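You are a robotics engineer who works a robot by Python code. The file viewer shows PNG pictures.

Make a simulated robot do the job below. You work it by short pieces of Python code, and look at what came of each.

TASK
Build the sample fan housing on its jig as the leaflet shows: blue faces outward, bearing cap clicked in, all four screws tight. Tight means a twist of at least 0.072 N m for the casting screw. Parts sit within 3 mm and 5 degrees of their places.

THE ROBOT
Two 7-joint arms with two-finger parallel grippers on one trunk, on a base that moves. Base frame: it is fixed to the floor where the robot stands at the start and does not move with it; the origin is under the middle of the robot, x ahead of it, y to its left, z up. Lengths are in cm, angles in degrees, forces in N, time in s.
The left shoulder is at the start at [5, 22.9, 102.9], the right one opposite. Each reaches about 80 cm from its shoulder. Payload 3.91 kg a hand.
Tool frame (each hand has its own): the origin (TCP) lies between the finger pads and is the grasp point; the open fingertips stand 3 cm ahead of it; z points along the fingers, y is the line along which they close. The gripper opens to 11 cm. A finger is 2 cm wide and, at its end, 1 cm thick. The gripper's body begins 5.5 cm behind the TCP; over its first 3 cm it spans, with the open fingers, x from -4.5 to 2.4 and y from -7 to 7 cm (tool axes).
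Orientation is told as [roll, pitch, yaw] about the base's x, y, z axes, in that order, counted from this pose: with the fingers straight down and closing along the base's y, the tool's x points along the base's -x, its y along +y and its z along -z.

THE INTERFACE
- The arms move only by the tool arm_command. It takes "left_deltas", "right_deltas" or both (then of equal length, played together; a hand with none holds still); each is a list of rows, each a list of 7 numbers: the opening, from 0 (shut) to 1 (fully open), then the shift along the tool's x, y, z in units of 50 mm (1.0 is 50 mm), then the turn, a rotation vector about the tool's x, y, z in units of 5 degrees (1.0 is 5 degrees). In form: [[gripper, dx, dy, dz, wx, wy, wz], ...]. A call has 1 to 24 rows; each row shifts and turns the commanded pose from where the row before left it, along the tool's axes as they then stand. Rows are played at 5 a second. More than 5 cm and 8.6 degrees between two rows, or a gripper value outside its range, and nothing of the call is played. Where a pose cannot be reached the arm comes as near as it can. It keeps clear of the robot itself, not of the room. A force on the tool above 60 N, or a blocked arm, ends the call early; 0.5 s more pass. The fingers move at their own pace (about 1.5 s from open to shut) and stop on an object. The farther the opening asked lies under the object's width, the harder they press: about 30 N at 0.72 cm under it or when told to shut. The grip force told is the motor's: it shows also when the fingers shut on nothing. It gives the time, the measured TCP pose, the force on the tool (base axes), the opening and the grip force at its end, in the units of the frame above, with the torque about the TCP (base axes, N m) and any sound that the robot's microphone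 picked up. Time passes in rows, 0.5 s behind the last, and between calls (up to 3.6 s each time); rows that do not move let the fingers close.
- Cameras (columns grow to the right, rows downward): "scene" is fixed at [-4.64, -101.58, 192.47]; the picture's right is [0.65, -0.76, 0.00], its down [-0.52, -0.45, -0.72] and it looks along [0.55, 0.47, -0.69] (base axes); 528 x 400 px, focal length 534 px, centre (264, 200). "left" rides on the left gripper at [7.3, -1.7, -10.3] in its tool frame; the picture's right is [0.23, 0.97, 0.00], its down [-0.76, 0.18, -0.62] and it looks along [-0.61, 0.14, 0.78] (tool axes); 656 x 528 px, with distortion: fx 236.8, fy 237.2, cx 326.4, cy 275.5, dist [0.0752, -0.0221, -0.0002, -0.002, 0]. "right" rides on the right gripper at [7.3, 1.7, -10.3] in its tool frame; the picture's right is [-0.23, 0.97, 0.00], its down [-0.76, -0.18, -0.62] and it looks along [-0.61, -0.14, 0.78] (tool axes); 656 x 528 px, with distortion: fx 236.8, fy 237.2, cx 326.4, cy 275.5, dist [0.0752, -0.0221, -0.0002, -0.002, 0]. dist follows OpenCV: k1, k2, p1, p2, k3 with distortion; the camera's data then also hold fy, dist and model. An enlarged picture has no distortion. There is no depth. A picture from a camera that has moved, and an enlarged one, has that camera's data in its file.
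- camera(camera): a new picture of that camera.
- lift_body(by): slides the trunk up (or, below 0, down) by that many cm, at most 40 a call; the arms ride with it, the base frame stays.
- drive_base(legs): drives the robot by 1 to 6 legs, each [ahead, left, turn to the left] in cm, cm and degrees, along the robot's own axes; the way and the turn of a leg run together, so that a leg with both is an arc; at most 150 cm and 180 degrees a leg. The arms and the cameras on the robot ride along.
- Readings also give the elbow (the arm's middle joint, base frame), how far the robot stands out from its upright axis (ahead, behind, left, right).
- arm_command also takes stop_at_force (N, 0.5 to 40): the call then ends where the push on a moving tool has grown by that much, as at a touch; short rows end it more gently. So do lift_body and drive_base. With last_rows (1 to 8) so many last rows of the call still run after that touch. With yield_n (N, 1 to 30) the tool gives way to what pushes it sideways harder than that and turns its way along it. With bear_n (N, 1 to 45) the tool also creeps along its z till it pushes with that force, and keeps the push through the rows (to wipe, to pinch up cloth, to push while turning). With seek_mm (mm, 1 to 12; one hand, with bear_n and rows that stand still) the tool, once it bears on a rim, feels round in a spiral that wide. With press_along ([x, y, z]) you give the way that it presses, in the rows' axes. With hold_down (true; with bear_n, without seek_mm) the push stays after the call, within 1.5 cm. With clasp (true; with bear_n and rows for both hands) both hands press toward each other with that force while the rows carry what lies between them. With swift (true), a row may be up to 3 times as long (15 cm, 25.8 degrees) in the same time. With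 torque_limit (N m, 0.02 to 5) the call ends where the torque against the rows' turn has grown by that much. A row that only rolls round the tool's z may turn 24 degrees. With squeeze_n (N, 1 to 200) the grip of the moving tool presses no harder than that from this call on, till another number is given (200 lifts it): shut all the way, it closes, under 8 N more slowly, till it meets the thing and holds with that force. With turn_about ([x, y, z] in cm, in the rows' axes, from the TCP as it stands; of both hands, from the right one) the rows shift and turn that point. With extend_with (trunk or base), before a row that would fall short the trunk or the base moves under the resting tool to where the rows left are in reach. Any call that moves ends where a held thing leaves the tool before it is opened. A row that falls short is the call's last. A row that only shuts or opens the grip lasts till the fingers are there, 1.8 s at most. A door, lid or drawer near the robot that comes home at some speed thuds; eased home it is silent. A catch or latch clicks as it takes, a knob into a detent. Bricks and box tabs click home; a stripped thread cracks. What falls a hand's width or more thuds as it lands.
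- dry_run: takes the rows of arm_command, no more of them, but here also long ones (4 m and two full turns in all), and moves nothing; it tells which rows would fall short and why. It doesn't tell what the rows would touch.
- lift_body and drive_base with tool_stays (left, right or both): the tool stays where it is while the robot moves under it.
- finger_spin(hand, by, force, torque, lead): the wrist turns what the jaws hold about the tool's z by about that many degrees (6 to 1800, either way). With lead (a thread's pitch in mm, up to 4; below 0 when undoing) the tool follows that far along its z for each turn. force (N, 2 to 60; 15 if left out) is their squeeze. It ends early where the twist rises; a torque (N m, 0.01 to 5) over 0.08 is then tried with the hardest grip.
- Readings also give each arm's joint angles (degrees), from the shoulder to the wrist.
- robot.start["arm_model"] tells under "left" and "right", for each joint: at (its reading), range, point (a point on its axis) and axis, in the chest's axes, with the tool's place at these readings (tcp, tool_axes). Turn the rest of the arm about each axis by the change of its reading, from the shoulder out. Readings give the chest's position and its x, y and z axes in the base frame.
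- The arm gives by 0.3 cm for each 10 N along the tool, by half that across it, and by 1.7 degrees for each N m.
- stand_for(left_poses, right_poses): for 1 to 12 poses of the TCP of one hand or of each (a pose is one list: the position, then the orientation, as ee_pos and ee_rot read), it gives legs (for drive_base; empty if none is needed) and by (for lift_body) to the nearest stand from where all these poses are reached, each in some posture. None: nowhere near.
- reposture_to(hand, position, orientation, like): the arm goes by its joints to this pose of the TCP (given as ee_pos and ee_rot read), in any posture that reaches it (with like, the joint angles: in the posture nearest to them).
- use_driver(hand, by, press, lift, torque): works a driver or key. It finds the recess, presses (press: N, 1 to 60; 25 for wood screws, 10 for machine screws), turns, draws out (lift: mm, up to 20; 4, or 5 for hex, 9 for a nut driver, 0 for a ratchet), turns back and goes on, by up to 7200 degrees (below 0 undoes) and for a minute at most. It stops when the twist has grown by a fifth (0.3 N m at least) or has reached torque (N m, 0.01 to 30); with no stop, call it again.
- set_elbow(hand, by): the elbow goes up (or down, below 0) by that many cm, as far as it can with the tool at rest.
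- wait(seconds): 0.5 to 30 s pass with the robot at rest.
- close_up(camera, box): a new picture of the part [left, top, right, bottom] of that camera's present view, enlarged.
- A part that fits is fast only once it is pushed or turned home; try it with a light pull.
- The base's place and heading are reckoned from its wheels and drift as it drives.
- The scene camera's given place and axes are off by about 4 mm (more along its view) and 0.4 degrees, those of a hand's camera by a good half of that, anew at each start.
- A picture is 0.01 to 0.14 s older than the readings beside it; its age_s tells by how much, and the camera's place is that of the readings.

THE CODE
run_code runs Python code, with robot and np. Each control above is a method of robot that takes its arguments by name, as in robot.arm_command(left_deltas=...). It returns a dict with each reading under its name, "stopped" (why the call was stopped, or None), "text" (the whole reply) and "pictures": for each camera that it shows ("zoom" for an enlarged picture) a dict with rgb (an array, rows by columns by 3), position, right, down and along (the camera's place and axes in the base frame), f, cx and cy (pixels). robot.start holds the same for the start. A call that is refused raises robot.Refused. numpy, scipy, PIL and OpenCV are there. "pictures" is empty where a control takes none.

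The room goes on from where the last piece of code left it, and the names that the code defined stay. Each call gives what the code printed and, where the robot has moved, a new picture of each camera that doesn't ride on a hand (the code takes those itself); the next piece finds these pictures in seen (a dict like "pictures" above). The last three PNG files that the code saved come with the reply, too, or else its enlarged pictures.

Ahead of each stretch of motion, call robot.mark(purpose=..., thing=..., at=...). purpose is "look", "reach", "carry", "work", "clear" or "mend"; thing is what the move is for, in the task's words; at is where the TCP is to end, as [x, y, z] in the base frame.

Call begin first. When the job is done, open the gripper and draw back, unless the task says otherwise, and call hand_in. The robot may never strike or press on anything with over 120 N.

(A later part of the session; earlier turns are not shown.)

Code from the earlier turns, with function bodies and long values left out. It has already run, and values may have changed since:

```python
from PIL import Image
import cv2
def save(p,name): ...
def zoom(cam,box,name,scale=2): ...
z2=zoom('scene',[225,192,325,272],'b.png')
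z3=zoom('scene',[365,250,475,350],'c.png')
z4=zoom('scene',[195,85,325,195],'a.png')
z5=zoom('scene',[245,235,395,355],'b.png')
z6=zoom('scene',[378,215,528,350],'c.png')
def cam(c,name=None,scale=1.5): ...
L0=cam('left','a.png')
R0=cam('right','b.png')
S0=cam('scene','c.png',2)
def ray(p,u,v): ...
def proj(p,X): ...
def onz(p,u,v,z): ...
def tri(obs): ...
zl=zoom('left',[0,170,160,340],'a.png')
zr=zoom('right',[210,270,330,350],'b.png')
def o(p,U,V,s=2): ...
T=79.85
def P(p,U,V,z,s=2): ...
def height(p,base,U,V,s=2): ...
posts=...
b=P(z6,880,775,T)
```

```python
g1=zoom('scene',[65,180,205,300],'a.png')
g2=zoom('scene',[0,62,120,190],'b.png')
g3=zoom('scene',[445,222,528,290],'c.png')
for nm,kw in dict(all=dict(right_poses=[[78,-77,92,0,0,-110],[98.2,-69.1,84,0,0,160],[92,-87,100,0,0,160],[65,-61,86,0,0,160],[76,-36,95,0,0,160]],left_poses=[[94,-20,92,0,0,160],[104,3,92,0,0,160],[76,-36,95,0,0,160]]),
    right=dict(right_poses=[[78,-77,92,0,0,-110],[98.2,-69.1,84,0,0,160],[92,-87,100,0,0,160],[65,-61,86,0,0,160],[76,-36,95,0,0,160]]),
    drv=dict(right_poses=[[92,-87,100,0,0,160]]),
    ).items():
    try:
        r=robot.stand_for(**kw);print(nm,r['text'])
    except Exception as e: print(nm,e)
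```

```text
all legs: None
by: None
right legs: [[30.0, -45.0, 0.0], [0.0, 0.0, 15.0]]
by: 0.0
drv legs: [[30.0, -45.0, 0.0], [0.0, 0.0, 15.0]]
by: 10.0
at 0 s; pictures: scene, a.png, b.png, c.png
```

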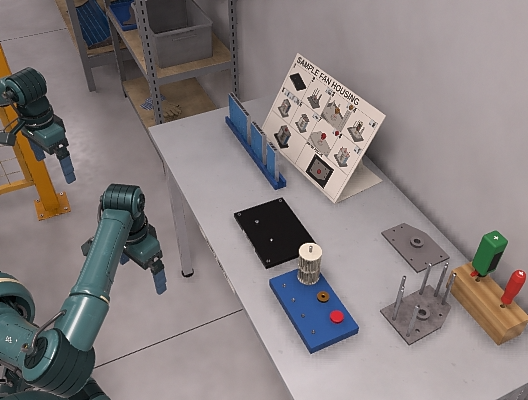

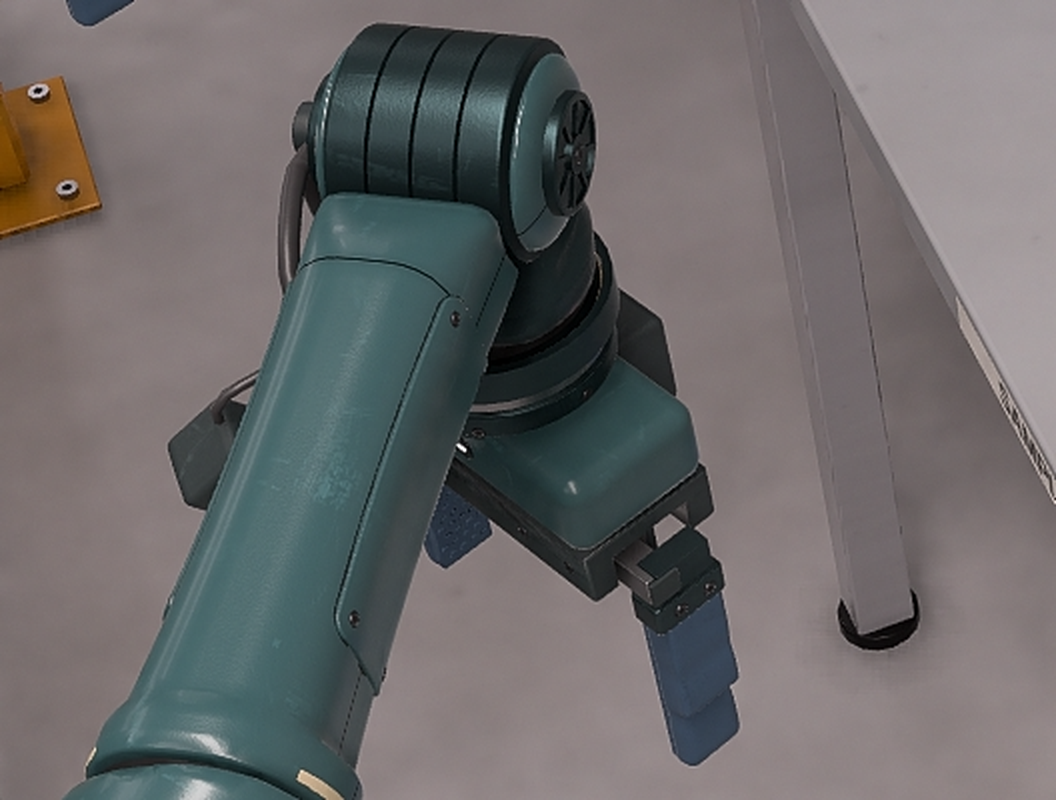

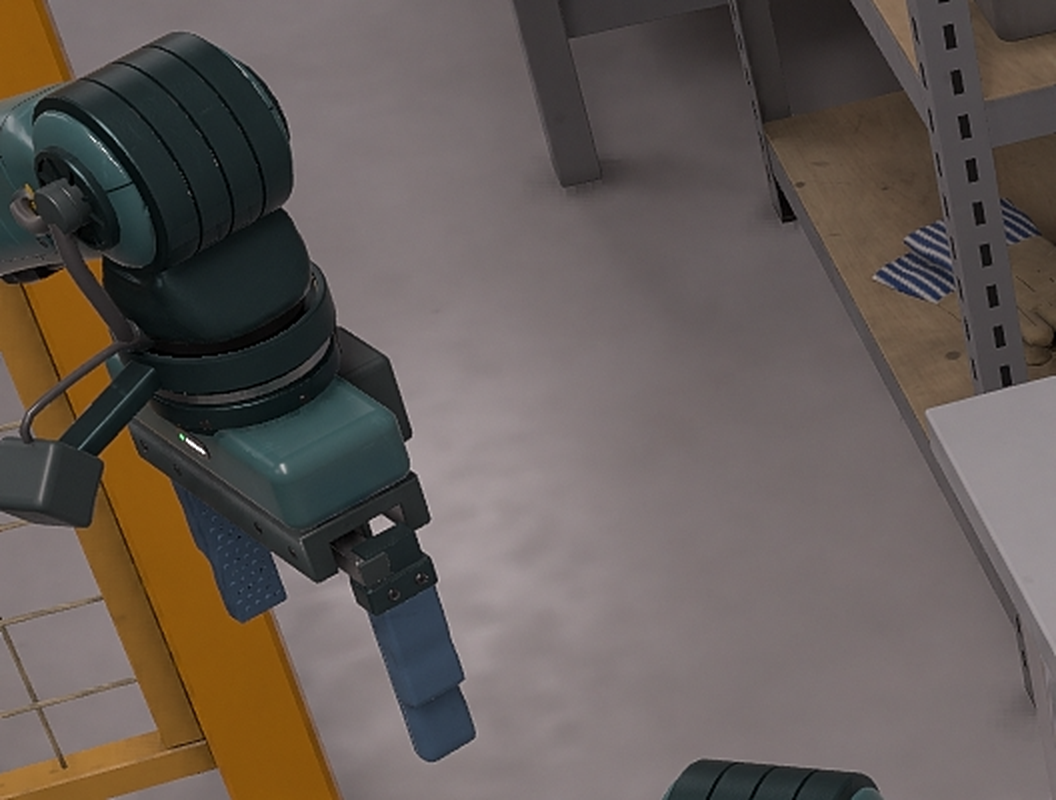

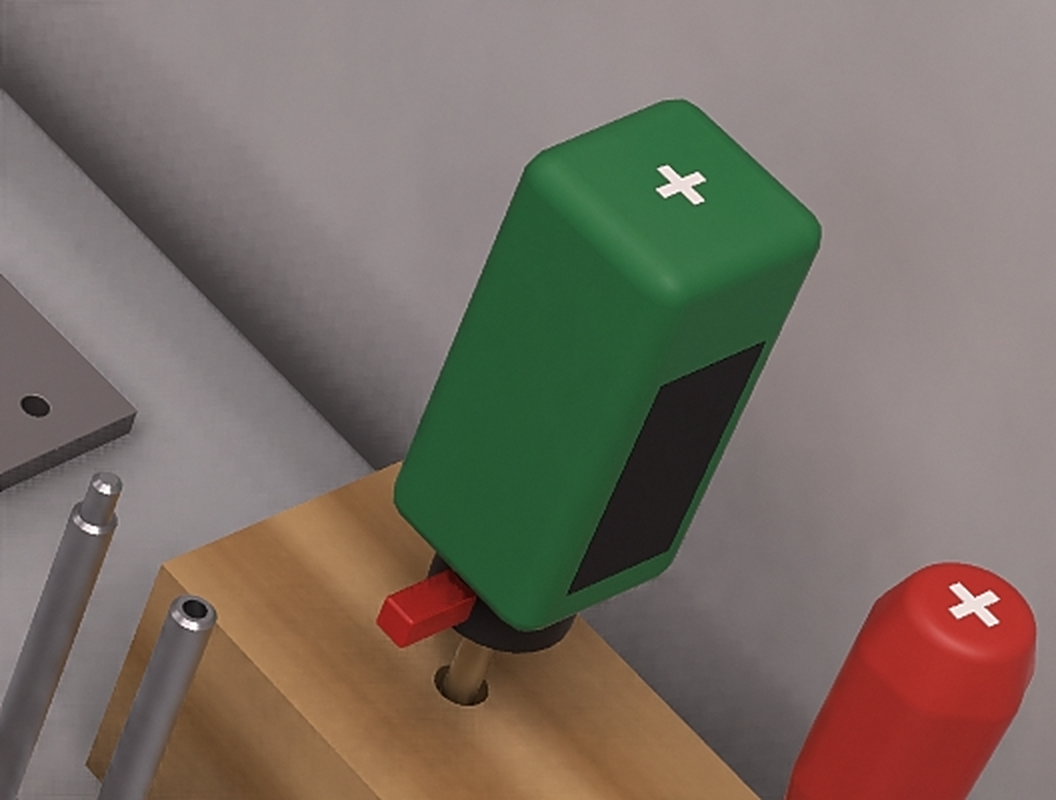

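```python
from scipy.spatial.transform import Rotation as Rot, Slerp
from scipy.optimize import least_squares
RB=np.diag([-1.,1,-1])
def R_of(rpy): return Rot.from_euler('xyz',rpy,degrees=True).as_matrix()@RB
def rpy_of(R): return Rot.from_matrix(R@RB).as_euler('xyz',degrees=True)
st=robot.start
def totool(h,X,s=st): return (np.array(X)-s[h+'_ee_pos'])@R_of(s[h+'_ee_rot'])
zt=st['left_ee_pos'][2]
for q in [(195,423),(770,510)]: print('L rail',totool('left',P(L0,*q,zt+5.5,1.5)))
for q in [(138,455),(318,582),(430,521)]: print('L rail scene',totool('left',P(g2,*q,zt+5.5)))
for q in [(420,757),(433,762),(476,738),(235,619),(286,598)]: print('L tip scene',totool('left',P(g2,*q,zt-3)))
zt=st['right_ee_pos'][2]
for q in [(224,518),(790,432)]: print('R rail',totool('right',P(R0,*q,zt+5.5,1.5)))
for q in [(597,600),(715,510)]: print('R rail scene',totool('right',P(g1,*q,zt+5.5)))
for q in [(362,365),(381,403),(634,307),(633,350)]: print('R tip',totool('right',P(R0,*q,zt-3,1.5)))
for q in [(680,762),(697,765),(738,728)]: print('R tip scene',totool('right',P(g1,*q,zt-3)))
def onx(p,U,V,x,s=2):
    o_,d=ray(p,U/s,V/s); return o_+d*(x-o_[0])/d[0]
for q in [(388,357),(412,436)]: print('bump',totool('left',onx(g2,*q,st['left_ee_pos'][0]+4.5)))
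for q in [(662,320),(677,392)]: print('bump',totool('right',onx(g1,*q,st['right_ee_pos'][0]+4.5)))
b=P(g3,461,685,86.8);print('driver hole',b,height(g3,b,680,185))
print('legs',P(R0,243,220,0,1.5),P(R0,324,236,0,1.5),P(R0,708,312,0,1.5),P(S0,375,548,0))
```

```text
L rail [ 2.021 -5.666 -5.5  ]
L rail [ 2.146  5.684 -5.5  ]
L rail scene [ 2.255  5.667 -5.5  ]
L rail scene [ 2.168 -5.378 -5.5  ]
L rail scene [-2.272 -5.414 -5.5  ]
L tip scene [ 0.996 -5.879  3.   ]
L tip scene [ 0.85  -6.459  3.   ]
L tip scene [-0.918 -6.538  3.   ]
L tip scene [0.99  5.972 3.   ]
L tip scene [-0.957  5.606  3.   ]
R rail [ 2.185 -5.284 -5.5  ]
R rail [ 2.081  5.623 -5.5  ]
R rail scene [ 2.279 -5.546 -5.5  ]
R rail scene [-2.267 -5.573 -5.5  ]
R tip [ 0.823 -5.453  3.   ]
R tip [-1.224 -5.516  3.   ]
R tip [0.793 5.709 3.   ]
R tip [-1.069  5.715  3.   ]
R tip scene [ 1.176 -6.177  3.   ]
R tip scene [ 0.907 -6.663  3.   ]
R tip scene [-0.87  -6.564  3.   ]
bump [-4.498 -1.342 -9.315]
bump [-4.498 -1.262 -5.88 ]
bump [-4.5   -1.356 -9.075]
bump [-4.5   -1.365 -5.843]
driver hole [ 91.46  -88.387  86.8  ] [ 91.448 -88.302 102.364]
legs [  31.236 -106.32     0.   ] [ 39.438 -86.649   0.   ] [89.253 25.206  0.   ] [87.696 23.855  0.   ]
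at 0 s; pictures: none, as the robot has not moved
```

```python
AM=robot.start['arm_model']
def fk(h,q,full=False):
    m=AM[h];R=np.eye(3);t=np.zeros(3);pts=[]
    for i in range(7):
        a=np.array(m['axis'][i]);a=a/np.linalg.norm(a);p=np.array(m['point'][i])
        pts.append(R@p+t)
        Ri=Rot.from_rotvec(a*np.radians(q[i]-m['at'][i])).as_matrix()
        t=t+R@(p-Ri@p);R=R@Ri
    X=R@np.array(m['tcp'])+t;Rt=R@np.array(m['tool_axes']).T
    return (X,Rt,pts) if full else (X,Rt)
def ik(h,X,R,q0,w=0.003):
    rg=np.array(AM[h]['range']);q0=np.clip(q0,rg[:,0]+.01,rg[:,1]-.01)
    def f(q):
        x,r=fk(h,q)
        return np.r_[x-X,Rot.from_matrix(r@R.T).as_rotvec()*30,w*(q-q0)]
    s=least_squares(f,q0,bounds=(rg[:,0],rg[:,1]))
    return s.x,np.linalg.norm(s.fun[:6])
TH=-23.6
U=np.array([np.cos(np.radians(TH)),np.sin(np.radians(TH)),0]);V=np.array([-U[1],U[0],0]);Z=np.array([0,0,1.])
def uv(X): return np.array([np.dot(X,U),np.dot(X,V),X[2]])
def xy(u,v,z): return u*U+v*V+z*Z
def Rz(a): return Rot.from_euler('z',a,degrees=True).as_matrix()
def test(h,stand,seq,q=None):
    u0,v0,th,zc=stand
    if q is None:q=np.array(AM[h]['at'])
    x,r=fk(h,q);cur=np.r_[x,rpy_of(r)[2]]
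    for nm,(u,v,z,yaw) in seq:
        tg=np.r_[Rz(-th)@np.array([u-u0,v-v0,z-zc]),yaw-th]
        for s in np.linspace(0,1,7)[1:]:
            c=cur+(tg-cur)*s
            q,e=ik(h,c[:3],R_of([0,0,c[3]]),q)
        cur=tg
        print(nm,q.round(0),round(e,2),'elbow',fk(h,q,True)[2][3].round(0))
    return q
for zc in (103,115):
    print(zc)
    test('right',(47,-6,0,zc),[('cast',(104,-38.7,91,-86)),('jig',(87,-3,92,-180)),('bush',(84,-30,86,-180)),('jig',(82,-3,87,-180)),('rotor',(84,-22,93,-180)),('up',(82,-3,110,-180))])
    test('left',(47,-6,0,zc),[('p1',(94,18,92,90)),('jig',(83,-10,109,180)),('p2',(94,29,92,90)),('jig',(82,4,109,0)),('p3',(94,43,92,270)),('jig',(87,-3,109,90))])
# panel geometry
b=P(z4,651,705,80.15)
for nm,qs in dict(small=[(580,420),(612,410),(669,483),(637,492)],med=[(461,270),(491,260),(574,362),(543,372)],big=[(299,62),(328,53),(461,220),(431,229)]).items():
    print(nm,[uv(P(z4,*q,92.1)).round(2) for q in qs])
print(uv(P(z4,640,765,T)),uv(P(z4,720,737,T)),uv(P(z4,277,269,T)),height(z4,P(z4,640,765,T),638,724))
print('leaflet',uv(P(S0,670,405,T)),uv(P(S0,765,362,T)))
```

```text
103
cast [-57. 147.  38.  66. -51.  76. -79.] 0.0 elbow [ 28. -39.  13.]
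jig [-66. 147.  80. 116. -71.  74.  80.] 10.5 elbow [ 30. -38.  11.]
bush [-65. 120.  65. 124. -81.  81.  61.] 0.0 elbow [ 21. -49.   6.]
jig [-66. 147.  74. 124. -75.  67.  87.] 10.33 elbow [ 30. -38.  11.]
rotor [-62. 134.  76. 120. -70.  86.  71.] 0.0 elbow [ 26. -44.  10.]
up [-49. 147.  90. 109. -50.  88.  80.] 10.95 elbow [ 25. -38.  18.]
p1 [105.  50. -95.  99. -80.  95. -41.] 0.0 elbow [26. 45.  5.]
jig [131.   7. -93.  84. -49.  96.  78.] 0.0 elbow [28. 25. 20.]
p2 [ 108.   62. -100.   94.  -81.   96.  -58.] 0.0 elbow [21. 49.  5.]
jig [ 121.   31.  -79.  103.  -57.  109. -100.] 0.0 elbow [28. 37. 14.]
p3 [ 118.   68. -114.   77.  -81.   94.   98.] 0.0 elbow [17. 51.  5.]
jig [120.  17. -83.  86. -61. 107. -15.] 0.0 elbow [31. 30. 15.]
115
cast [-66. 147.  33.  70. -52.  59. -78.] 0.98 elbow [ 30. -39.   9.]
jig [-66. 147.  63. 120. -80.  57.  81.] 12.77 elbow [ 30. -38.  10.]
bush [-64. 133.  36. 121. -91.  53.  66.] 0.0 elbow [ 25. -45.   8.]
jig [-66. 147.  57. 128. -86.  51.  88.] 13.84 elbow [ 30. -38.  10.]
rotor [-63. 140.  53. 122. -82.  63.  74.] 0.0 elbow [ 28. -41.  10.]
up [-65. 147.  90. 119. -66.  82.  86.] 9.7 elbow [ 30. -38.  11.]
p1 [  92.   50. -100.  100.  -90.   81.  -40.] 0.0 elbow [26. 45.  0.]
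jig [114.   9. -91.  98. -66.  89.  88.] 0.0 elbow [33. 26. 13.]
p2 [  95.   62. -103.   96.  -89.   81.  -57.] 0.0 elbow [21. 49.  1.]
jig [110.  36. -86. 117. -68.  96. -97.] 0.0 elbow [30. 39.  9.]
p3 [  98.   70. -109.   79.  -85.   80.   98.] 0.0 elbow [17. 51.  1.]
jig [108.  21. -87. 100. -72.  96. -10.] 0.0 elbow [33. 32.  9.]
small [array([93.48, 21.6 , 92.1 ]), array([94.99, 21.63, 92.1 ]), array([94.94, 16.21, 92.1 ]), array([93.49, 16.26, 92.1 ])]
med [array([93.44, 33.51, 92.1 ]), array([94.95, 33.62, 92.1 ]), array([95.01, 25.33, 92.1 ]), array([93.51, 25.27, 92.1 ])]
big [array([93.52, 51.97, 92.1 ]), array([95.05, 52.09, 92.1 ]), array([95.03, 36.97, 92.1 ]), array([93.53, 36.92, 92.1 ])]
[92.296 13.188 79.85 ] [96.189 13.284 79.85 ] [92.249 53.197 79.85 ] [ 89.781 -24.773  82.208]
leaflet [106.115   0.457  79.85 ] [124.726   2.353  79.85 ]
at 0 s; pictures: none, as the robot has not moved
```

```python
qn=np.array([95,60,-100,90,-80,85,-100.])
print(fk('right',qn)[0],rpy_of(fk('right',qn)[1]))
for zc in (113,):
    print(zc)
    test('right',(46,-6,0,zc),[('hover',(103,-38.7,103,-86)),('cast',(104,-38.7,91,-86)),('jig',(87,-3,92,-180)),('bush',(84,-30,86,-180)),('jig',(82,-3,87,-180)),('rotor',(84,-22,93,-180)),('up',(82,-3,110,-180))],qn)
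    for stand in [(46,-22,35,zc),(46,-26,45,zc),(50,-20,30,zc),(52,-18,20,zc)]:
        print(stand)
        test('right',stand,[('top',(117.6,-24,84,-45)),('jig',(82,-3,98,-225)),('cap',(84,-36,86,-180)),('drv',(119.1,-44.4,101,-180)),('drv up',(119.1,-44.4,110,-180)),('scr1',(77,-22,103,-180)),('scr4',(77,-37,103,-180)),('jig',(79,4,117,-180))],qn)
```

```text
[ 47.696 -33.695 -20.562] [  0.604   7.47  -51.012]
113
hover [104.  42. -98.  65. -81.  96. -72.] 0.0 elbow [ 29. -42.   6.]
cast [  93.   41. -101.   63.  -84.   83.  -72.] 0.0 elbow [ 30. -42.   1.]
jig [  96.   10. -101.   94.  -84.   80.   84.] 0.0 elbow [ 36. -26.   3.]
bush [  96.   58. -113.  120.  -97.   73.   62.] 0.0 elbow [ 23. -48.   1.]
jig [  91.   10. -104.  103.  -92.   77.   94.] 0.0 elbow [ 36. -26.   0.]
rotor [ 100.   46. -103.  121.  -87.   81.   73.] 0.0 elbow [ 28. -44.   3.]
up [115.  11. -88.  97. -65.  94.  87.] 0.0 elbow [ 33. -27.  13.]
(46, -22, 35, 113)
top [  84.   44. -102.   50.  -83.   76.  -95.] 0.0 elbow [ 28. -43.  -3.]
jig [ 105.   25. -100.  106.  -78.   83.  160.] 0.0 elbow [ 33. -34.   7.]
cap [  96.   98. -118.  144. -108.   78.   83.] 0.28 elbow [  2. -54.  -1.]
drv [ 107.   66. -104.   51.  -86.   96.   20.] 0.0 elbow [ 19. -50.   4.]
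drv up [ 117.   60. -103.   41.  -89.  107.   15.] 0.0 elbow [ 21. -49.   7.]
scr1 [121.  56. -97. 144. -65.  87. 121.] 0.0 elbow [ 21. -48.   9.]
scr4 [ 148.   97. -113.  144.  -58.  115.   92.] 5.48 elbow [  5. -54.  -2.]
jig [ 133.    6. -106.   77.  -46.   92.  100.] 0.0 elbow [ 28. -24.  21.]
(46, -26, 45, 113)
top [  85.   58. -103.   60.  -84.   74.  -88.] 0.0 elbow [ 23. -48.  -2.]
jig [ 104.   31. -100.  107.  -79.   85.  164.] 0.0 elbow [ 32. -37.   6.]
cap [  95.  105. -119.  144. -108.   78.   86.] 2.19 elbow [ -1. -53.  -2.]
drv [108.  81. -98.  63. -92. 100.  26.] 0.0 elbow [ 11. -53.   2.]
drv up [118.  75. -94.  55. -98. 113.  23.] 0.0 elbow [ 14. -52.   5.]
scr1 [119.  59. -95. 144. -65.  90. 129.] 0.54 elbow [ 20. -49.   8.]
scr4 [116. 100. -77. 144. -53. 115.  98.] 7.31 elbow [  2. -54.  -1.]
jig [123.  13. -95.  77. -59. 100. 110.] 0.0 elbow [ 31. -28.  17.]
(50, -20, 30, 113)
top [  85.   45. -102.   62.  -85.   75.  -89.] 0.0 elbow [ 28. -43.  -2.]
jig [106.  19. -98. 110. -77.  82. 164.] 0.0 elbow [ 34. -31.   8.]
cap [ 101.   94. -125.  144. -108.   77.   82.] 2.35 elbow [  5. -54.  -1.]
drv [ 111.   67. -109.   62.  -83.   95.   24.] 0.0 elbow [ 18. -51.   4.]
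drv up [ 120.   62. -107.   54.  -84.  106.   21.] 0.0 elbow [ 19. -49.   8.]
scr1 [ 130.   47. -103.  144.  -59.   80.  121.] 1.42 elbow [ 23. -44.  14.]
scr4 [ 167.   94. -129.  144.  -53.  115.   92.] 7.43 elbow [  6. -54.  -1.]
jig [ 142.    0. -111.   81.  -36.   85.   98.] 0.0 elbow [ 25. -21.  24.]
(52, -18, 20, 113)
top [  85.   32. -101.   56.  -86.   76.  -92.] 0.0 elbow [ 32. -38.  -3.]
jig [107.   9. -98. 108. -76.  80. 161.] 0.0 elbow [ 35. -26.   9.]
cap [ 103.   82. -127.  144. -108.   75.   84.] 1.33 elbow [ 11. -53.   0.]
drv [ 109.   54. -112.   57.  -77.   91.   22.] 0.0 elbow [ 24. -47.   6.]
drv up [ 117.   48. -111.   49.  -77.  102.   18.] 0.0 elbow [ 25. -45.   9.]
scr1 [ 131.   40. -102.  144.  -59.   75.  116.] 0.53 elbow [ 24. -41.  16.]
scr4 [ 167.   81. -136.  144.  -54.  101.   82.] 6.47 elbow [  8. -53.   6.]
jig [ 146.   -8. -109.   78.  -30.   83.   92.] 0.0 elbow [ 23. -17.  25.]
at 0 s; pictures: none, as the robot has not moved
```

```python
LAST={}
def upd(r):
    LAST.update({k:v for k,v in r.items() if k not in('pictures',)}); return r
upd(robot.start)
def leg_to(u,v,th):
    x,y,hd=LAST['robot x, y, heading'];G=xy(u,v,0);d=np.array([G[0]-x,G[1]-y,0]);t=TH+th-hd
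    k=np.sinc(np.radians(t)/2/np.pi);l=Rz(-hd-t/2)@d/k
    return [float(l[0]),float(l[1]),float(t)]
lg=leg_to(46,-6,0);print(lg)
robot.mark(purpose='reach',thing='base casting',at=xy(78.3,-41.6,115).tolist())
r=upd(robot.lift_body(by=10));print(r['stopped'])
r=upd(robot.drive_base(legs=[lg]));print(r['text'])
L1=cam('left','a.png');R1=cam('right','b.png')
```

```text
[44.07041726008021, -15.420137051569496, -23.8]
None
clock: 4.9
left_ee_pos: [69.81, -42.22, 125.24]
left_ee_rot: [0.1, 0.0, -23.9]
left_force: [0.3, 1.4, 0.5]
left_ft_torque: [0.01, -0.02, 0.03]
left_width: 11.0
left_grip_force: 0.1
left_joint angles: [123.8, 2.1, -71.8, 73.7, -59.9, 115.1, -96.0]
left_elbow: [76.49, -16.45, 130.7]
right_ee_pos: [54.6, -69.9, 115.02]
right_ee_rot: [0.0, 0.0, -23.8]
right_force: [0.7, 0.3, -0.1]
right_ft_torque: [-0.04, 0.01, -0.02]
right_width: 10.99
right_grip_force: 0.1
right_joint angles: [0.1, 116.5, 25.8, 113.7, -55.0, 100.2, -146.9]
right_elbow: [25.64, -72.89, 127.22]
trunk travel left (down, up): [-34.9, 15.4]
robot x, y, heading: [39.43, -24.19, -24.1]
stands out: [39.5, 29.5, 29.5, 57.6]
chest position: [39.63, -24.18, 112.98]
chest axes: [[0.9141, -0.4054, -0.0002], [0.4054, 0.9141, 0.0002], [0.0001, -0.0002, 1.0]]
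at 5 s; pictures: scene, a.png, b.png
```

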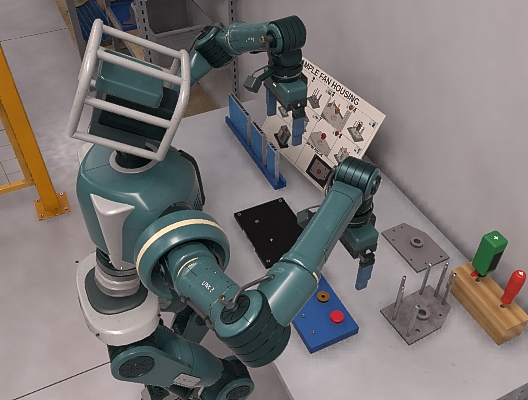

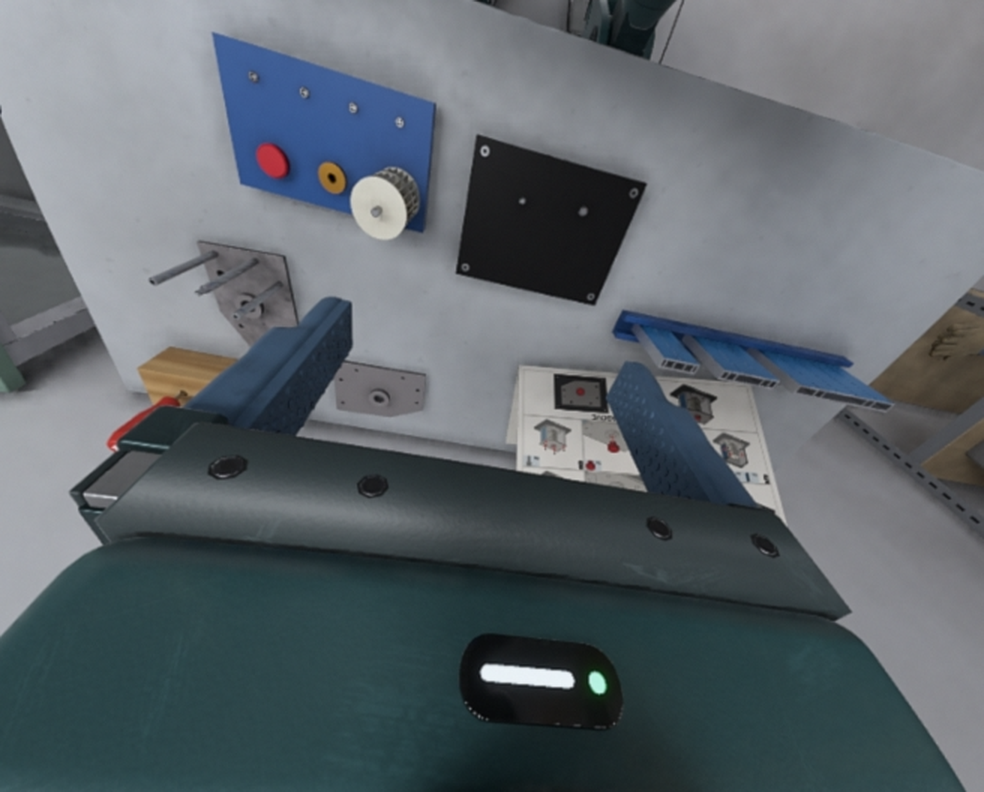

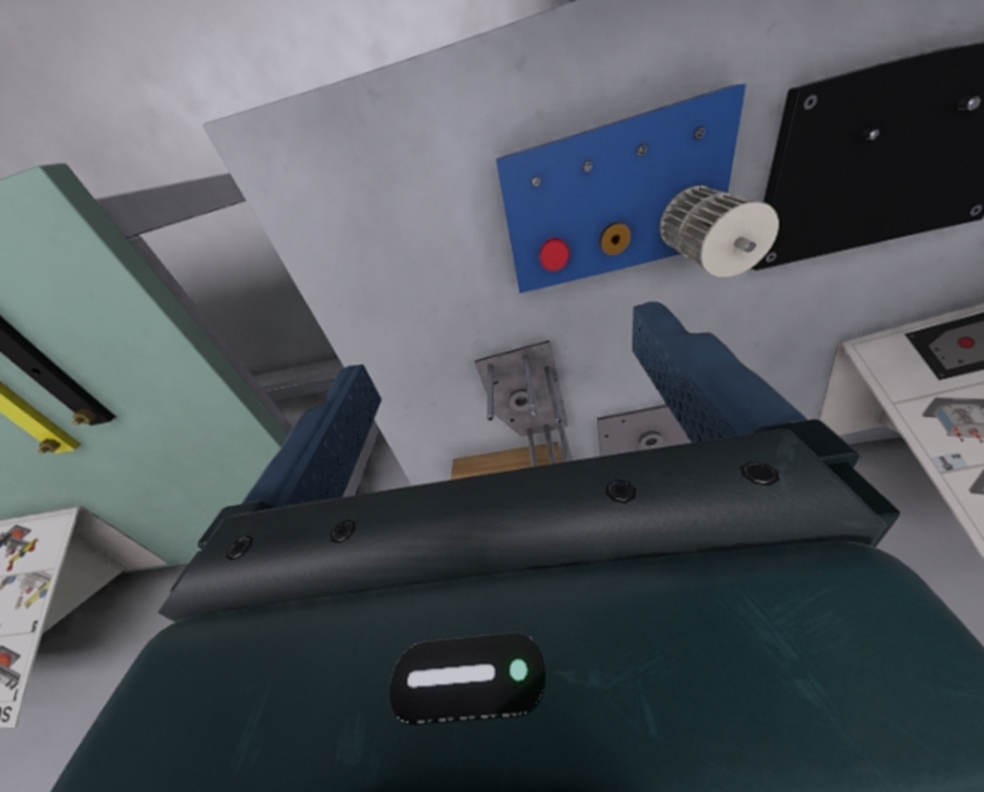

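```python
from scipy.ndimage import map_coordinates, gaussian_filter
CUR={'left':L1,'right':R1,'scene':S0}
def look(c,X,half=2.0):
    p=CUR[c];X=np.array(X,float)
    H,W=p['rgb'].shape[:2]
    pts=proj(p,X+half*np.array([[1,0,0],[-1,0,0],[0,1,0],[0,-1,0],[.7,.7,0],[-.7,.7,0],[.7,-.7,0],[-.7,-.7,0]]))
    lo=pts.min(0);hi=pts.max(0);m=(lo+hi)/2
    s=max((hi-lo)[0]/W,(hi-lo)[1]/H,1/6.);s=min(s,1)
    w,h=W*s,H*s
    l=np.clip(m[0]-w/2,0,W-w);t=np.clip(m[1]-h/2,0,H-h)
    z=robot.close_up(camera=c,box=[float(l),float(t),float(l+w),float(t+h)])['pictures']['zoom']
    z=dict(z);z['cam']=c
    z['raw']={k:np.array(z[k]) for k in('position','right','down','along')}
    for k in('position','right','down','along'): z[k]=p[k]
    z['vid']=p.get('vid')
    return z
def samp(p,Xs,sig=0):
    q=proj(p,Xs.reshape(-1,3));im=p['rgb'].astype(float)
    if sig: im=gaussian_filter(im,(sig,sig,0))
    return np.stack([map_coordinates(im[...,k],[q[:,1]-PO,q[:,0]-PO],order=3 if sig==0 else 1,mode='constant') for k in range(3)],1).reshape(Xs.shape[:-1]+(3,))
PO=0.5
def rect(p,C,half,n=240,e1=None,e2=None):
    # picture: up = +u, left = +v
    e1=-V if e1 is None else e1;e2=-U if e2 is None else e2
    g=(np.arange(n)+.5-n/2)/(n/2)*half
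    Xs=np.array(C)[None,None]+g[None,:,None]*e1+g[:,None,None]*e2
    return np.ascontiguousarray(np.clip(samp(p,Xs),0,255).astype(np.uint8))
def montage(ims,name,cols=5):
    n=ims[0].shape[0];rows=(len(ims)+cols-1)//cols
    M=np.zeros((rows*n,min(cols,len(ims))*n,3),np.uint8)
    for i,im in enumerate(ims): M[i//cols*n:(i//cols+1)*n,i%cols*n:(i%cols+1)*n]=im
    Image.fromarray(M).save(name)
man={'js_fr':[(z2,461,689,2),(L1,485,151,1.5),(R1,810,102,1.5)],'js_fl':[(z2,170,223,2),(L1,634,192,1.5)],'js_bl':[(z2,582,85,2),(L1,591,297,1.5),(R1,977,210,1.5)],'js_br':[(L1,465,268,1.5),(R1,771,257,1.5)],
'pinB':[(z2,350,290,2),(L1,583,211,1.5),(R1,973,103,1.5)],'pinS':[(z2,493,472,2),(L1,522,201,1.5),(R1,874,134,1.5)],
's1':[(z5,289,334,2),(L1,399,122,1.5),(R1,700,133,1.5)],'s4':[(z5,483,643,2),(L1,253,76,1.5),(R1,536,182,1.5)],'bush':[(z5,549,407,2),(L1,331,178,1.5),(R1,616,239,1.5)],'cap':[(z5,641,539,2),(L1,271,161,1.5),(R1,554,256,1.5)],'rtip':[(z2,888,546,2),(L1,374,213,1.5),(R1,751,247,1.5)],'tboss':[(z6,399,153,2),(L1,378,398,1.5),(R1,651,441,1.5)],'cboss':[(z3,547,499,2),(R1,520,402,1.5)]}
for k,v in man.items():
    X,e=tri([o(*a) for a in v]);s=''
    if len(v)==3: X2,e2=tri([o(*a) for a in v[1:]]);s=(uv(X2),e2)
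    print(k,uv(X),e,s)
zz=look('left',xy(84,-3,81.5),12);Image.fromarray(zz['rgb']).resize((1312,1056),Image.LANCZOS).save('a.png')
zz2=look('right',xy(104,-43,86),13);Image.fromarray(zz2['rgb']).resize((1312,1056),Image.LANCZOS).save('b.png')
zz3=zoom('left',[335,235,445,325],'c.png')
```

```text
js_fr [ 76.884 -12.495  81.655] [0.38, 0.215, 0.17] (array([ 76.723, -12.375,  81.547]), [0.012, 0.012])
js_fl [76.882  6.714 81.939] [0.34, 0.34] 
js_bl [90.459  7.109 81.4  ] [0.4, 0.222, 0.179] (array([90.29 ,  7.215, 81.351]), [0.019, 0.019])
js_br [ 90.226 -12.391  81.486] [0.08, 0.08] 
pinB [79.974  1.048 82.837] [0.385, 0.267, 0.167] (array([79.84 ,  1.279, 82.481]), [0.052, 0.052])
pinS [80.582 -6.886 82.803] [0.396, 0.221, 0.197] (array([80.432, -6.737, 82.561]), [0.003, 0.003])
s1 [ 76.554 -22.329  83.015] [0.385, 0.174, 0.217] (array([ 76.382, -22.232,  83.115]), [0.01, 0.01])
s4 [ 76.552 -37.27   82.842] [0.417, 0.168, 0.259] (array([ 76.349, -37.136,  83.019]), [0.03, 0.03])
bush [ 83.549 -29.814  83.379] [0.412, 0.105, 0.321] (array([ 83.307, -29.708,  83.602]), [0.093, 0.093])
cap [ 83.573 -36.365  83.453] [0.398, 0.133, 0.276] (array([ 83.345, -36.259,  83.603]), [0.065, 0.065])
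rtip [ 83.564 -22.311  94.175] [0.403, 0.157, 0.25] (array([ 83.356, -22.24 ,  94.225]), [0.04, 0.04])
tboss [117.33  -23.98   81.212] [0.485, 0.206, 0.371] (array([116.818, -24.009,  81.413]), [0.141, 0.141])
cboss [104.236 -43.584  81.076] [0.279, 0.279]
at 5 s; pictures: a.png, b.png, c.png
```

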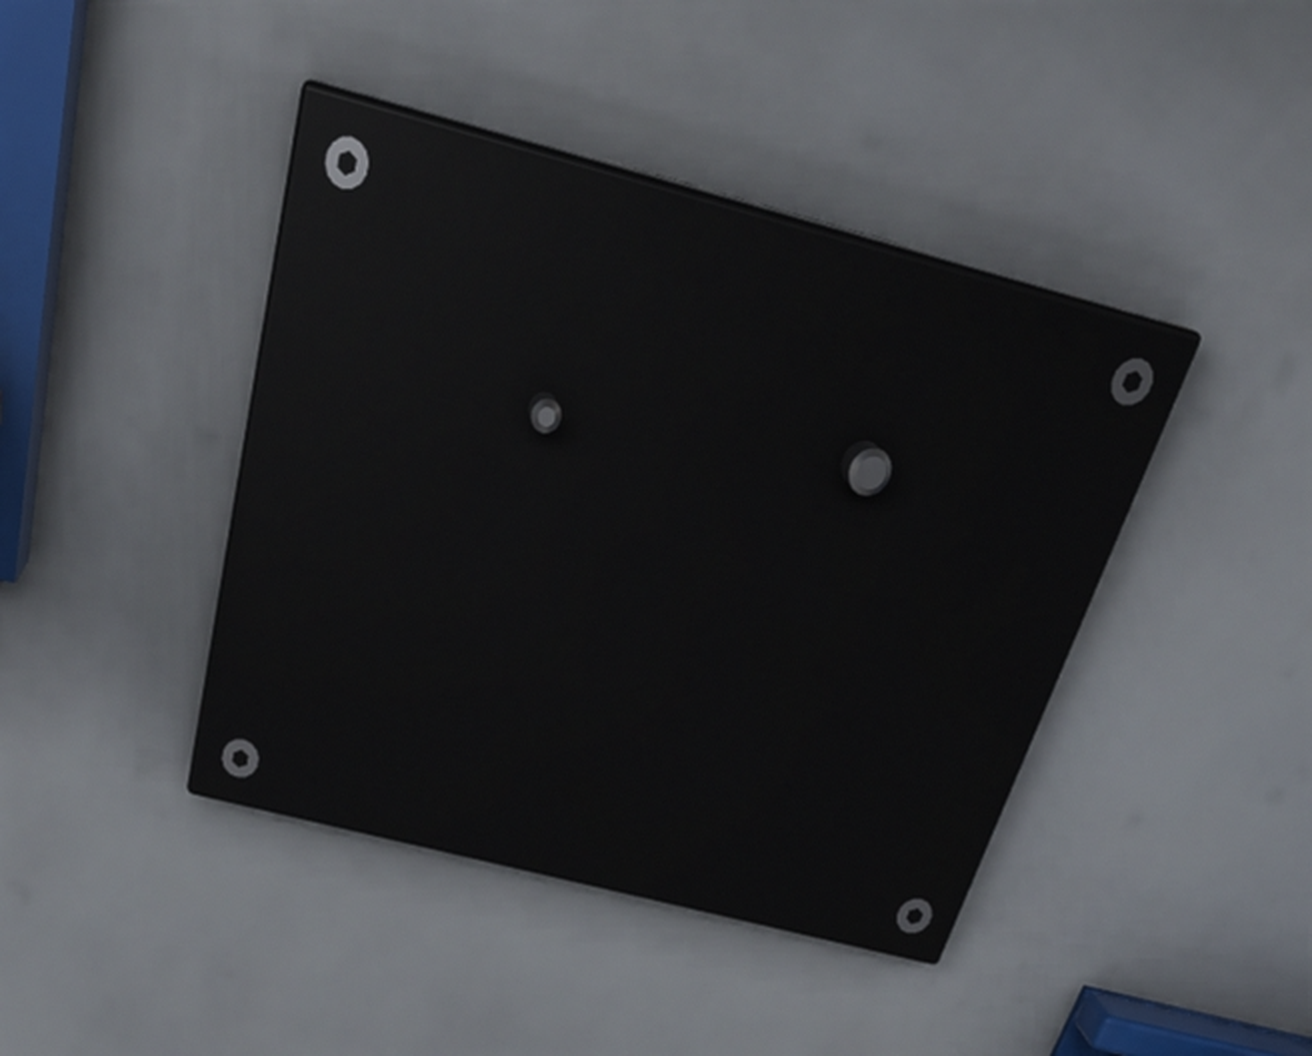

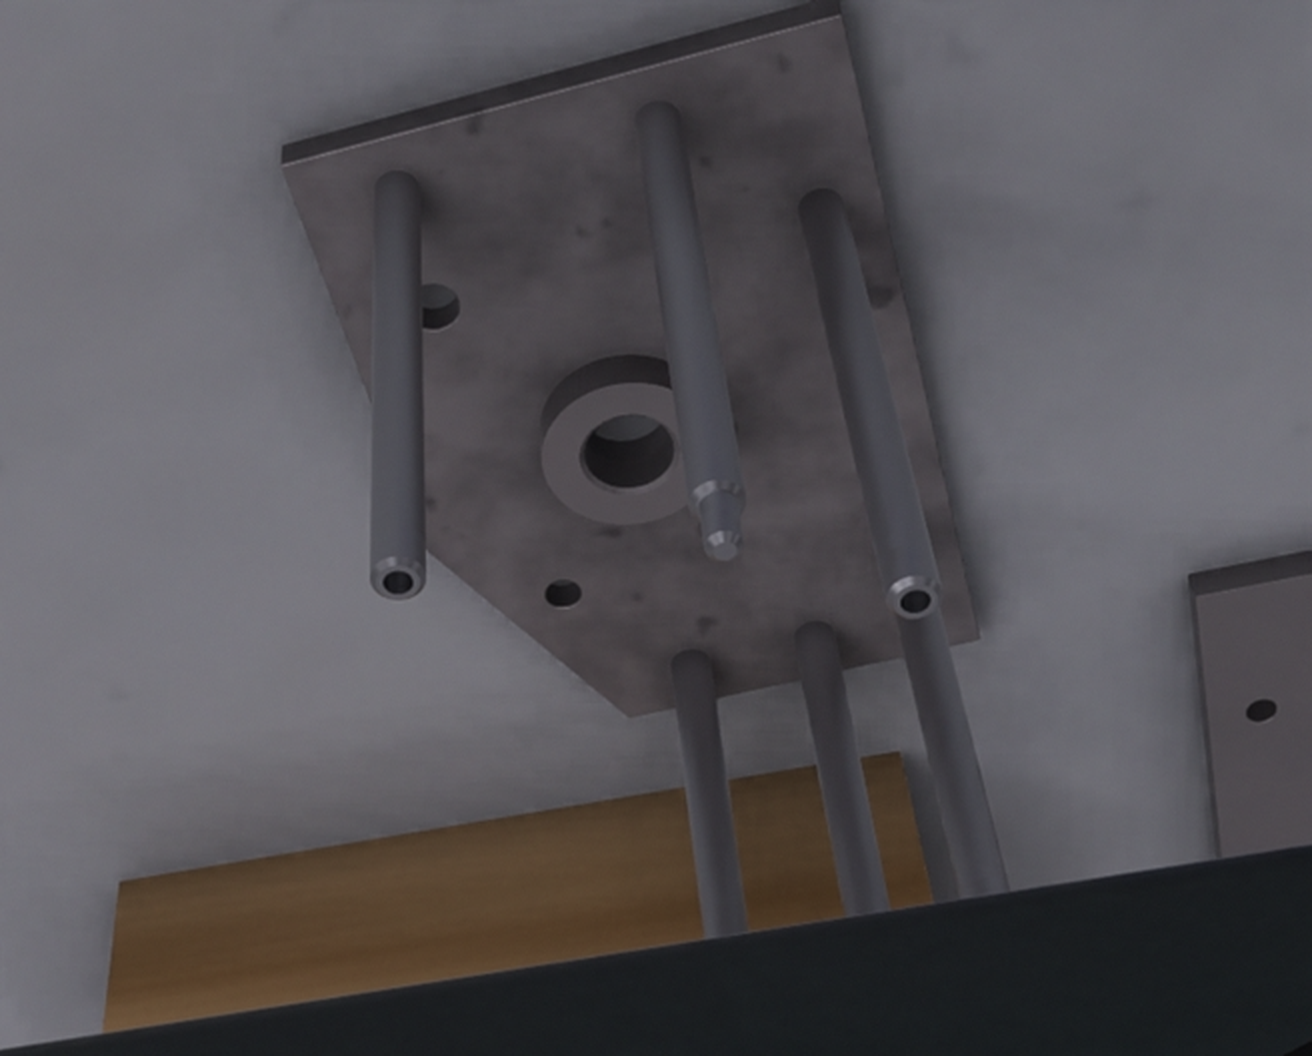

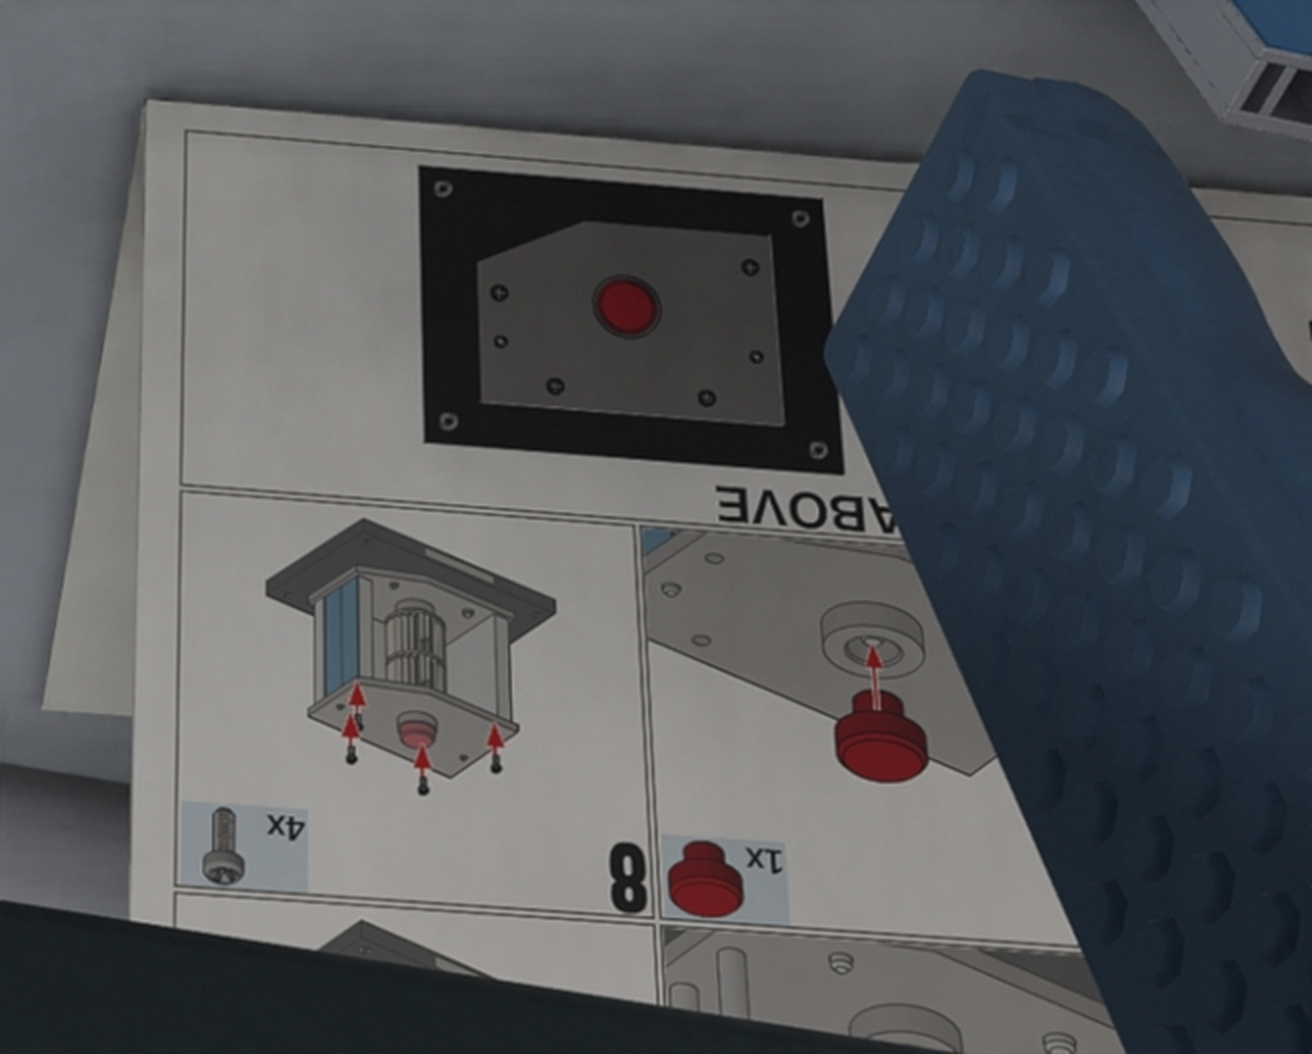

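```python
from scipy.signal import fftconvolve
def fitc(p,C,r,pol=0,search=0.6,rtol=0.25,n=240,label='',e1=None,e2=None,ch=None):
    e1=-V if e1 is None else e1;e2=-U if e2 is None else e2
    half=r*(1+rtol)+search+0.1;s=2*half/n
    im=rect(p,C,half,n,e1,e2)
    g=np.log(im.astype(float).mean(2)+15) if ch is None else im.astype(float)@np.array(ch)/60
    pixcm=np.linalg.norm(np.array(C)-p['position'])/p['f']
    sg=max(1.0,0.6*pixcm/s)
    gx=gaussian_filter(g,sg,order=(0,1));gy=gaussian_filter(g,sg,order=(1,0))
    mag=np.hypot(gx,gy);cap=np.percentile(mag,97)+1e-9;k=1/np.maximum(mag,cap);nx,ny=gx*k,gy*k
    best=(-1e9,)
    yy,xx=np.mgrid[:n,:n];ok=np.hypot(xx-(n-1)/2,yy-(n-1)/2)<=search/s
    for rr in np.arange(r*(1-rtol)/s,r*(1+rtol)/s+.01,1.0):
        m=int(rr+3);y,x=np.mgrid[-m:m+1,-m:m+1];d=np.hypot(x,y)+1e-9;w=np.exp(-(d-rr)**2/1.5);w/=w.sum()
        if pol: sc=pol*(fftconvolve(nx,w*x/d,'same')+fftconvolve(ny,w*y/d,'same'))
        else:
            mm=np.hypot(nx,ny)+1e-9
            sc=fftconvolve((nx*nx-ny*ny)/mm,w*(x*x-y*y)/d**2,'same')+fftconvolve(2*nx*ny/mm,w*2*x*y/d**2,'same')
        sc=np.where(ok,sc,-1e9);i=np.unravel_index(sc.argmax(),sc.shape)
        if sc[i]>best[0]: best=(sc[i],i[1],i[0],rr)
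    sc,cx,cy,rr=best
    th=np.linspace(0,2*np.pi,90,endpoint=False)
    for it in range(2):
        dr=np.linspace(-1,1,41)*max(3,2*sg)
        X=cx+np.outer(np.cos(th),rr+dr);Y=cy+np.outer(np.sin(th),rr+dr)
        G=map_coordinates(gx,[Y,X],order=3)*np.cos(th)[:,None]+map_coordinates(gy,[Y,X],order=3)*np.sin(th)[:,None]
        G=-pol*G if pol else abs(G)
        j=G.argmax(1);w=np.clip(G.max(1)/cap,0,1)*((j>0)&(j<40));ex=X[np.arange(90),j];ey=Y[np.arange(90),j]
        f=least_squares(lambda a:np.r_[w*(np.hypot(ex-a[0],ey-a[1])-a[2]),1e-3*(a-np.array([cx,cy,rr]))],[cx,cy,rr],loss='cauchy',f_scale=0.4*sg)
        cx,cy,rr=f.x
    Cn=np.array(C)+(cx+.5-n/2)*s*e1+(cy+.5-n/2)*s*e2
    vis=np.clip(im*(220/max(np.percentile(im,99),40)),0,255).astype(np.uint8)
    for t in th[::3]: cv2.circle(vis,(int(round(cx+rr*np.cos(t))),int(round(cy+rr*np.sin(t)))),1,(0,255,0),-1)
    cv2.drawMarker(vis,(int(round(cx)),int(round(cy))),(0,255,0),cv2.MARKER_CROSS,6)
    cv2.putText(vis,'%s r%.3f s%.2f'%(label,rr*s,sc),(2,12),0,0.42,(255,255,0),1)
    return Cn,rr*s,sc,vis
FT={} # name: radius, polarity, channel
PT={}
def feat(n,X,r,pol,ch=None): FT[n]=(r,pol,ch);PT[n]=np.array(X,float)
for n,q in dict(js_fr=(76.72,-12.38),js_fl=(76.75,7.15),js_bl=(90.29,7.2),js_br=(90.23,-12.39)).items(): feat(n,xy(*q,81.48),0.45,1)
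feat('pinB',xy(79.84,1.28,82.6),0.33,1);feat('pinS',xy(80.43,-6.74,82.6),0.18,1)
for i in range(4): feat('s%d'%(i+1),xy(76.37,-22.23-i*4.97,83.0),0.42,1,(1,0,-0.6))
feat('bush',xy(83.31,-29.71,83.6),1.6,1,(1,0,0));feat('cap',xy(83.35,-36.26,83.6),1.6,1,(1,0,0))
feat('rtop',xy(83.36,-22.24,92.2),2.9,1)
sh=xy(-0.45,0.2,0)
for i,q in zip((3,2,1,6,5,4),[(308,73),(262,92),(258,147),(366,264),(451,286),(541,245)]): feat('t%d'%i,P(z6,*q,80.65)+sh,0.3,-1)
for i,q in {1:[83.588,-78.417,92.6],3:[84.521,-84.214,92.6],4:[70.638,-82.086,92.6],6:[76.065,-75.629,92.6]}.items(): feat('c%d'%i,np.array(q)+sh,0.22,-1)
feat('cB',np.array([73.269,-83.189,80.6])+sh,0.55,-1);feat('cS',np.array([81.056,-85.367,80.6])+sh,0.4,-1)
VIEWS={};OBS={}
def reg(c,p,vid,epoch):
    p=dict(p);p['vid']=vid;p['cam']=c;CUR[c]=p
    M=np.stack([p['right'],p['down'],p['along']],1);u_,_,v_=np.linalg.svd(M)
    VIEWS[vid]=dict(cam=c,pos=np.array(p['position'],float),R=u_@v_,epoch=epoch)
    if c!='scene': VIEWS[vid].update(tp=np.array(LAST[c+'_ee_pos']),tR=R_of(LAST[c+'_ee_rot']),q=LAST[c+'_joint angles'])
    return p
ZO={}
def meas(c,names,png,search=0.6,off=np.zeros(3),cols=6,rtol=0.25):
    ims=[];out={}
    for n in names:
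        r,pol,ch=FT[n];C=PT[n]+off
        z=look(c,C,r+search+0.3);ZO[(z['vid'],n)]=z
        Cn,rr,sc,vis=fitc(z,C,r,pol,search,rtol if r<1 else 0.1,label=n,ch=ch);ims.append(vis)
        q=proj(z,Cn);OBS[(z['vid'],n)]=np.array([(q[0]-z['cx'])/z['f'],(q[1]-z['cy'])/z['f']]);out[n]=Cn
    montage(ims,png,cols);return out
reg('left',L1,'L1',1);reg('right',R1,'R1',1);reg('scene',S0,'S',0)
tn=['t%d'%i for i in range(1,7)];sn=['s1','s2','s3','s4'];jn=['js_fr','js_fl','js_bl','js_br']
mL=meas('left',jn+['pinB','pinS','bush','cap','rtop']+sn+tn+['c4','c6','cB'],'a.png')
mR=meas('right',['js_fr','js_bl','js_br','pinB','pinS','bush','cap','rtop']+sn+['t4','t5','t6','c4','c6','cS'],'b.png')
mS=meas('scene',['js_fl','js_bl','pinB','pinS','bush','cap','s4']+tn+['c1','c3','c4','c6','cB','cS'],'c.png',off=-sh)
```

```text
at 5 s; pictures: a.png, b.png, c.png
```

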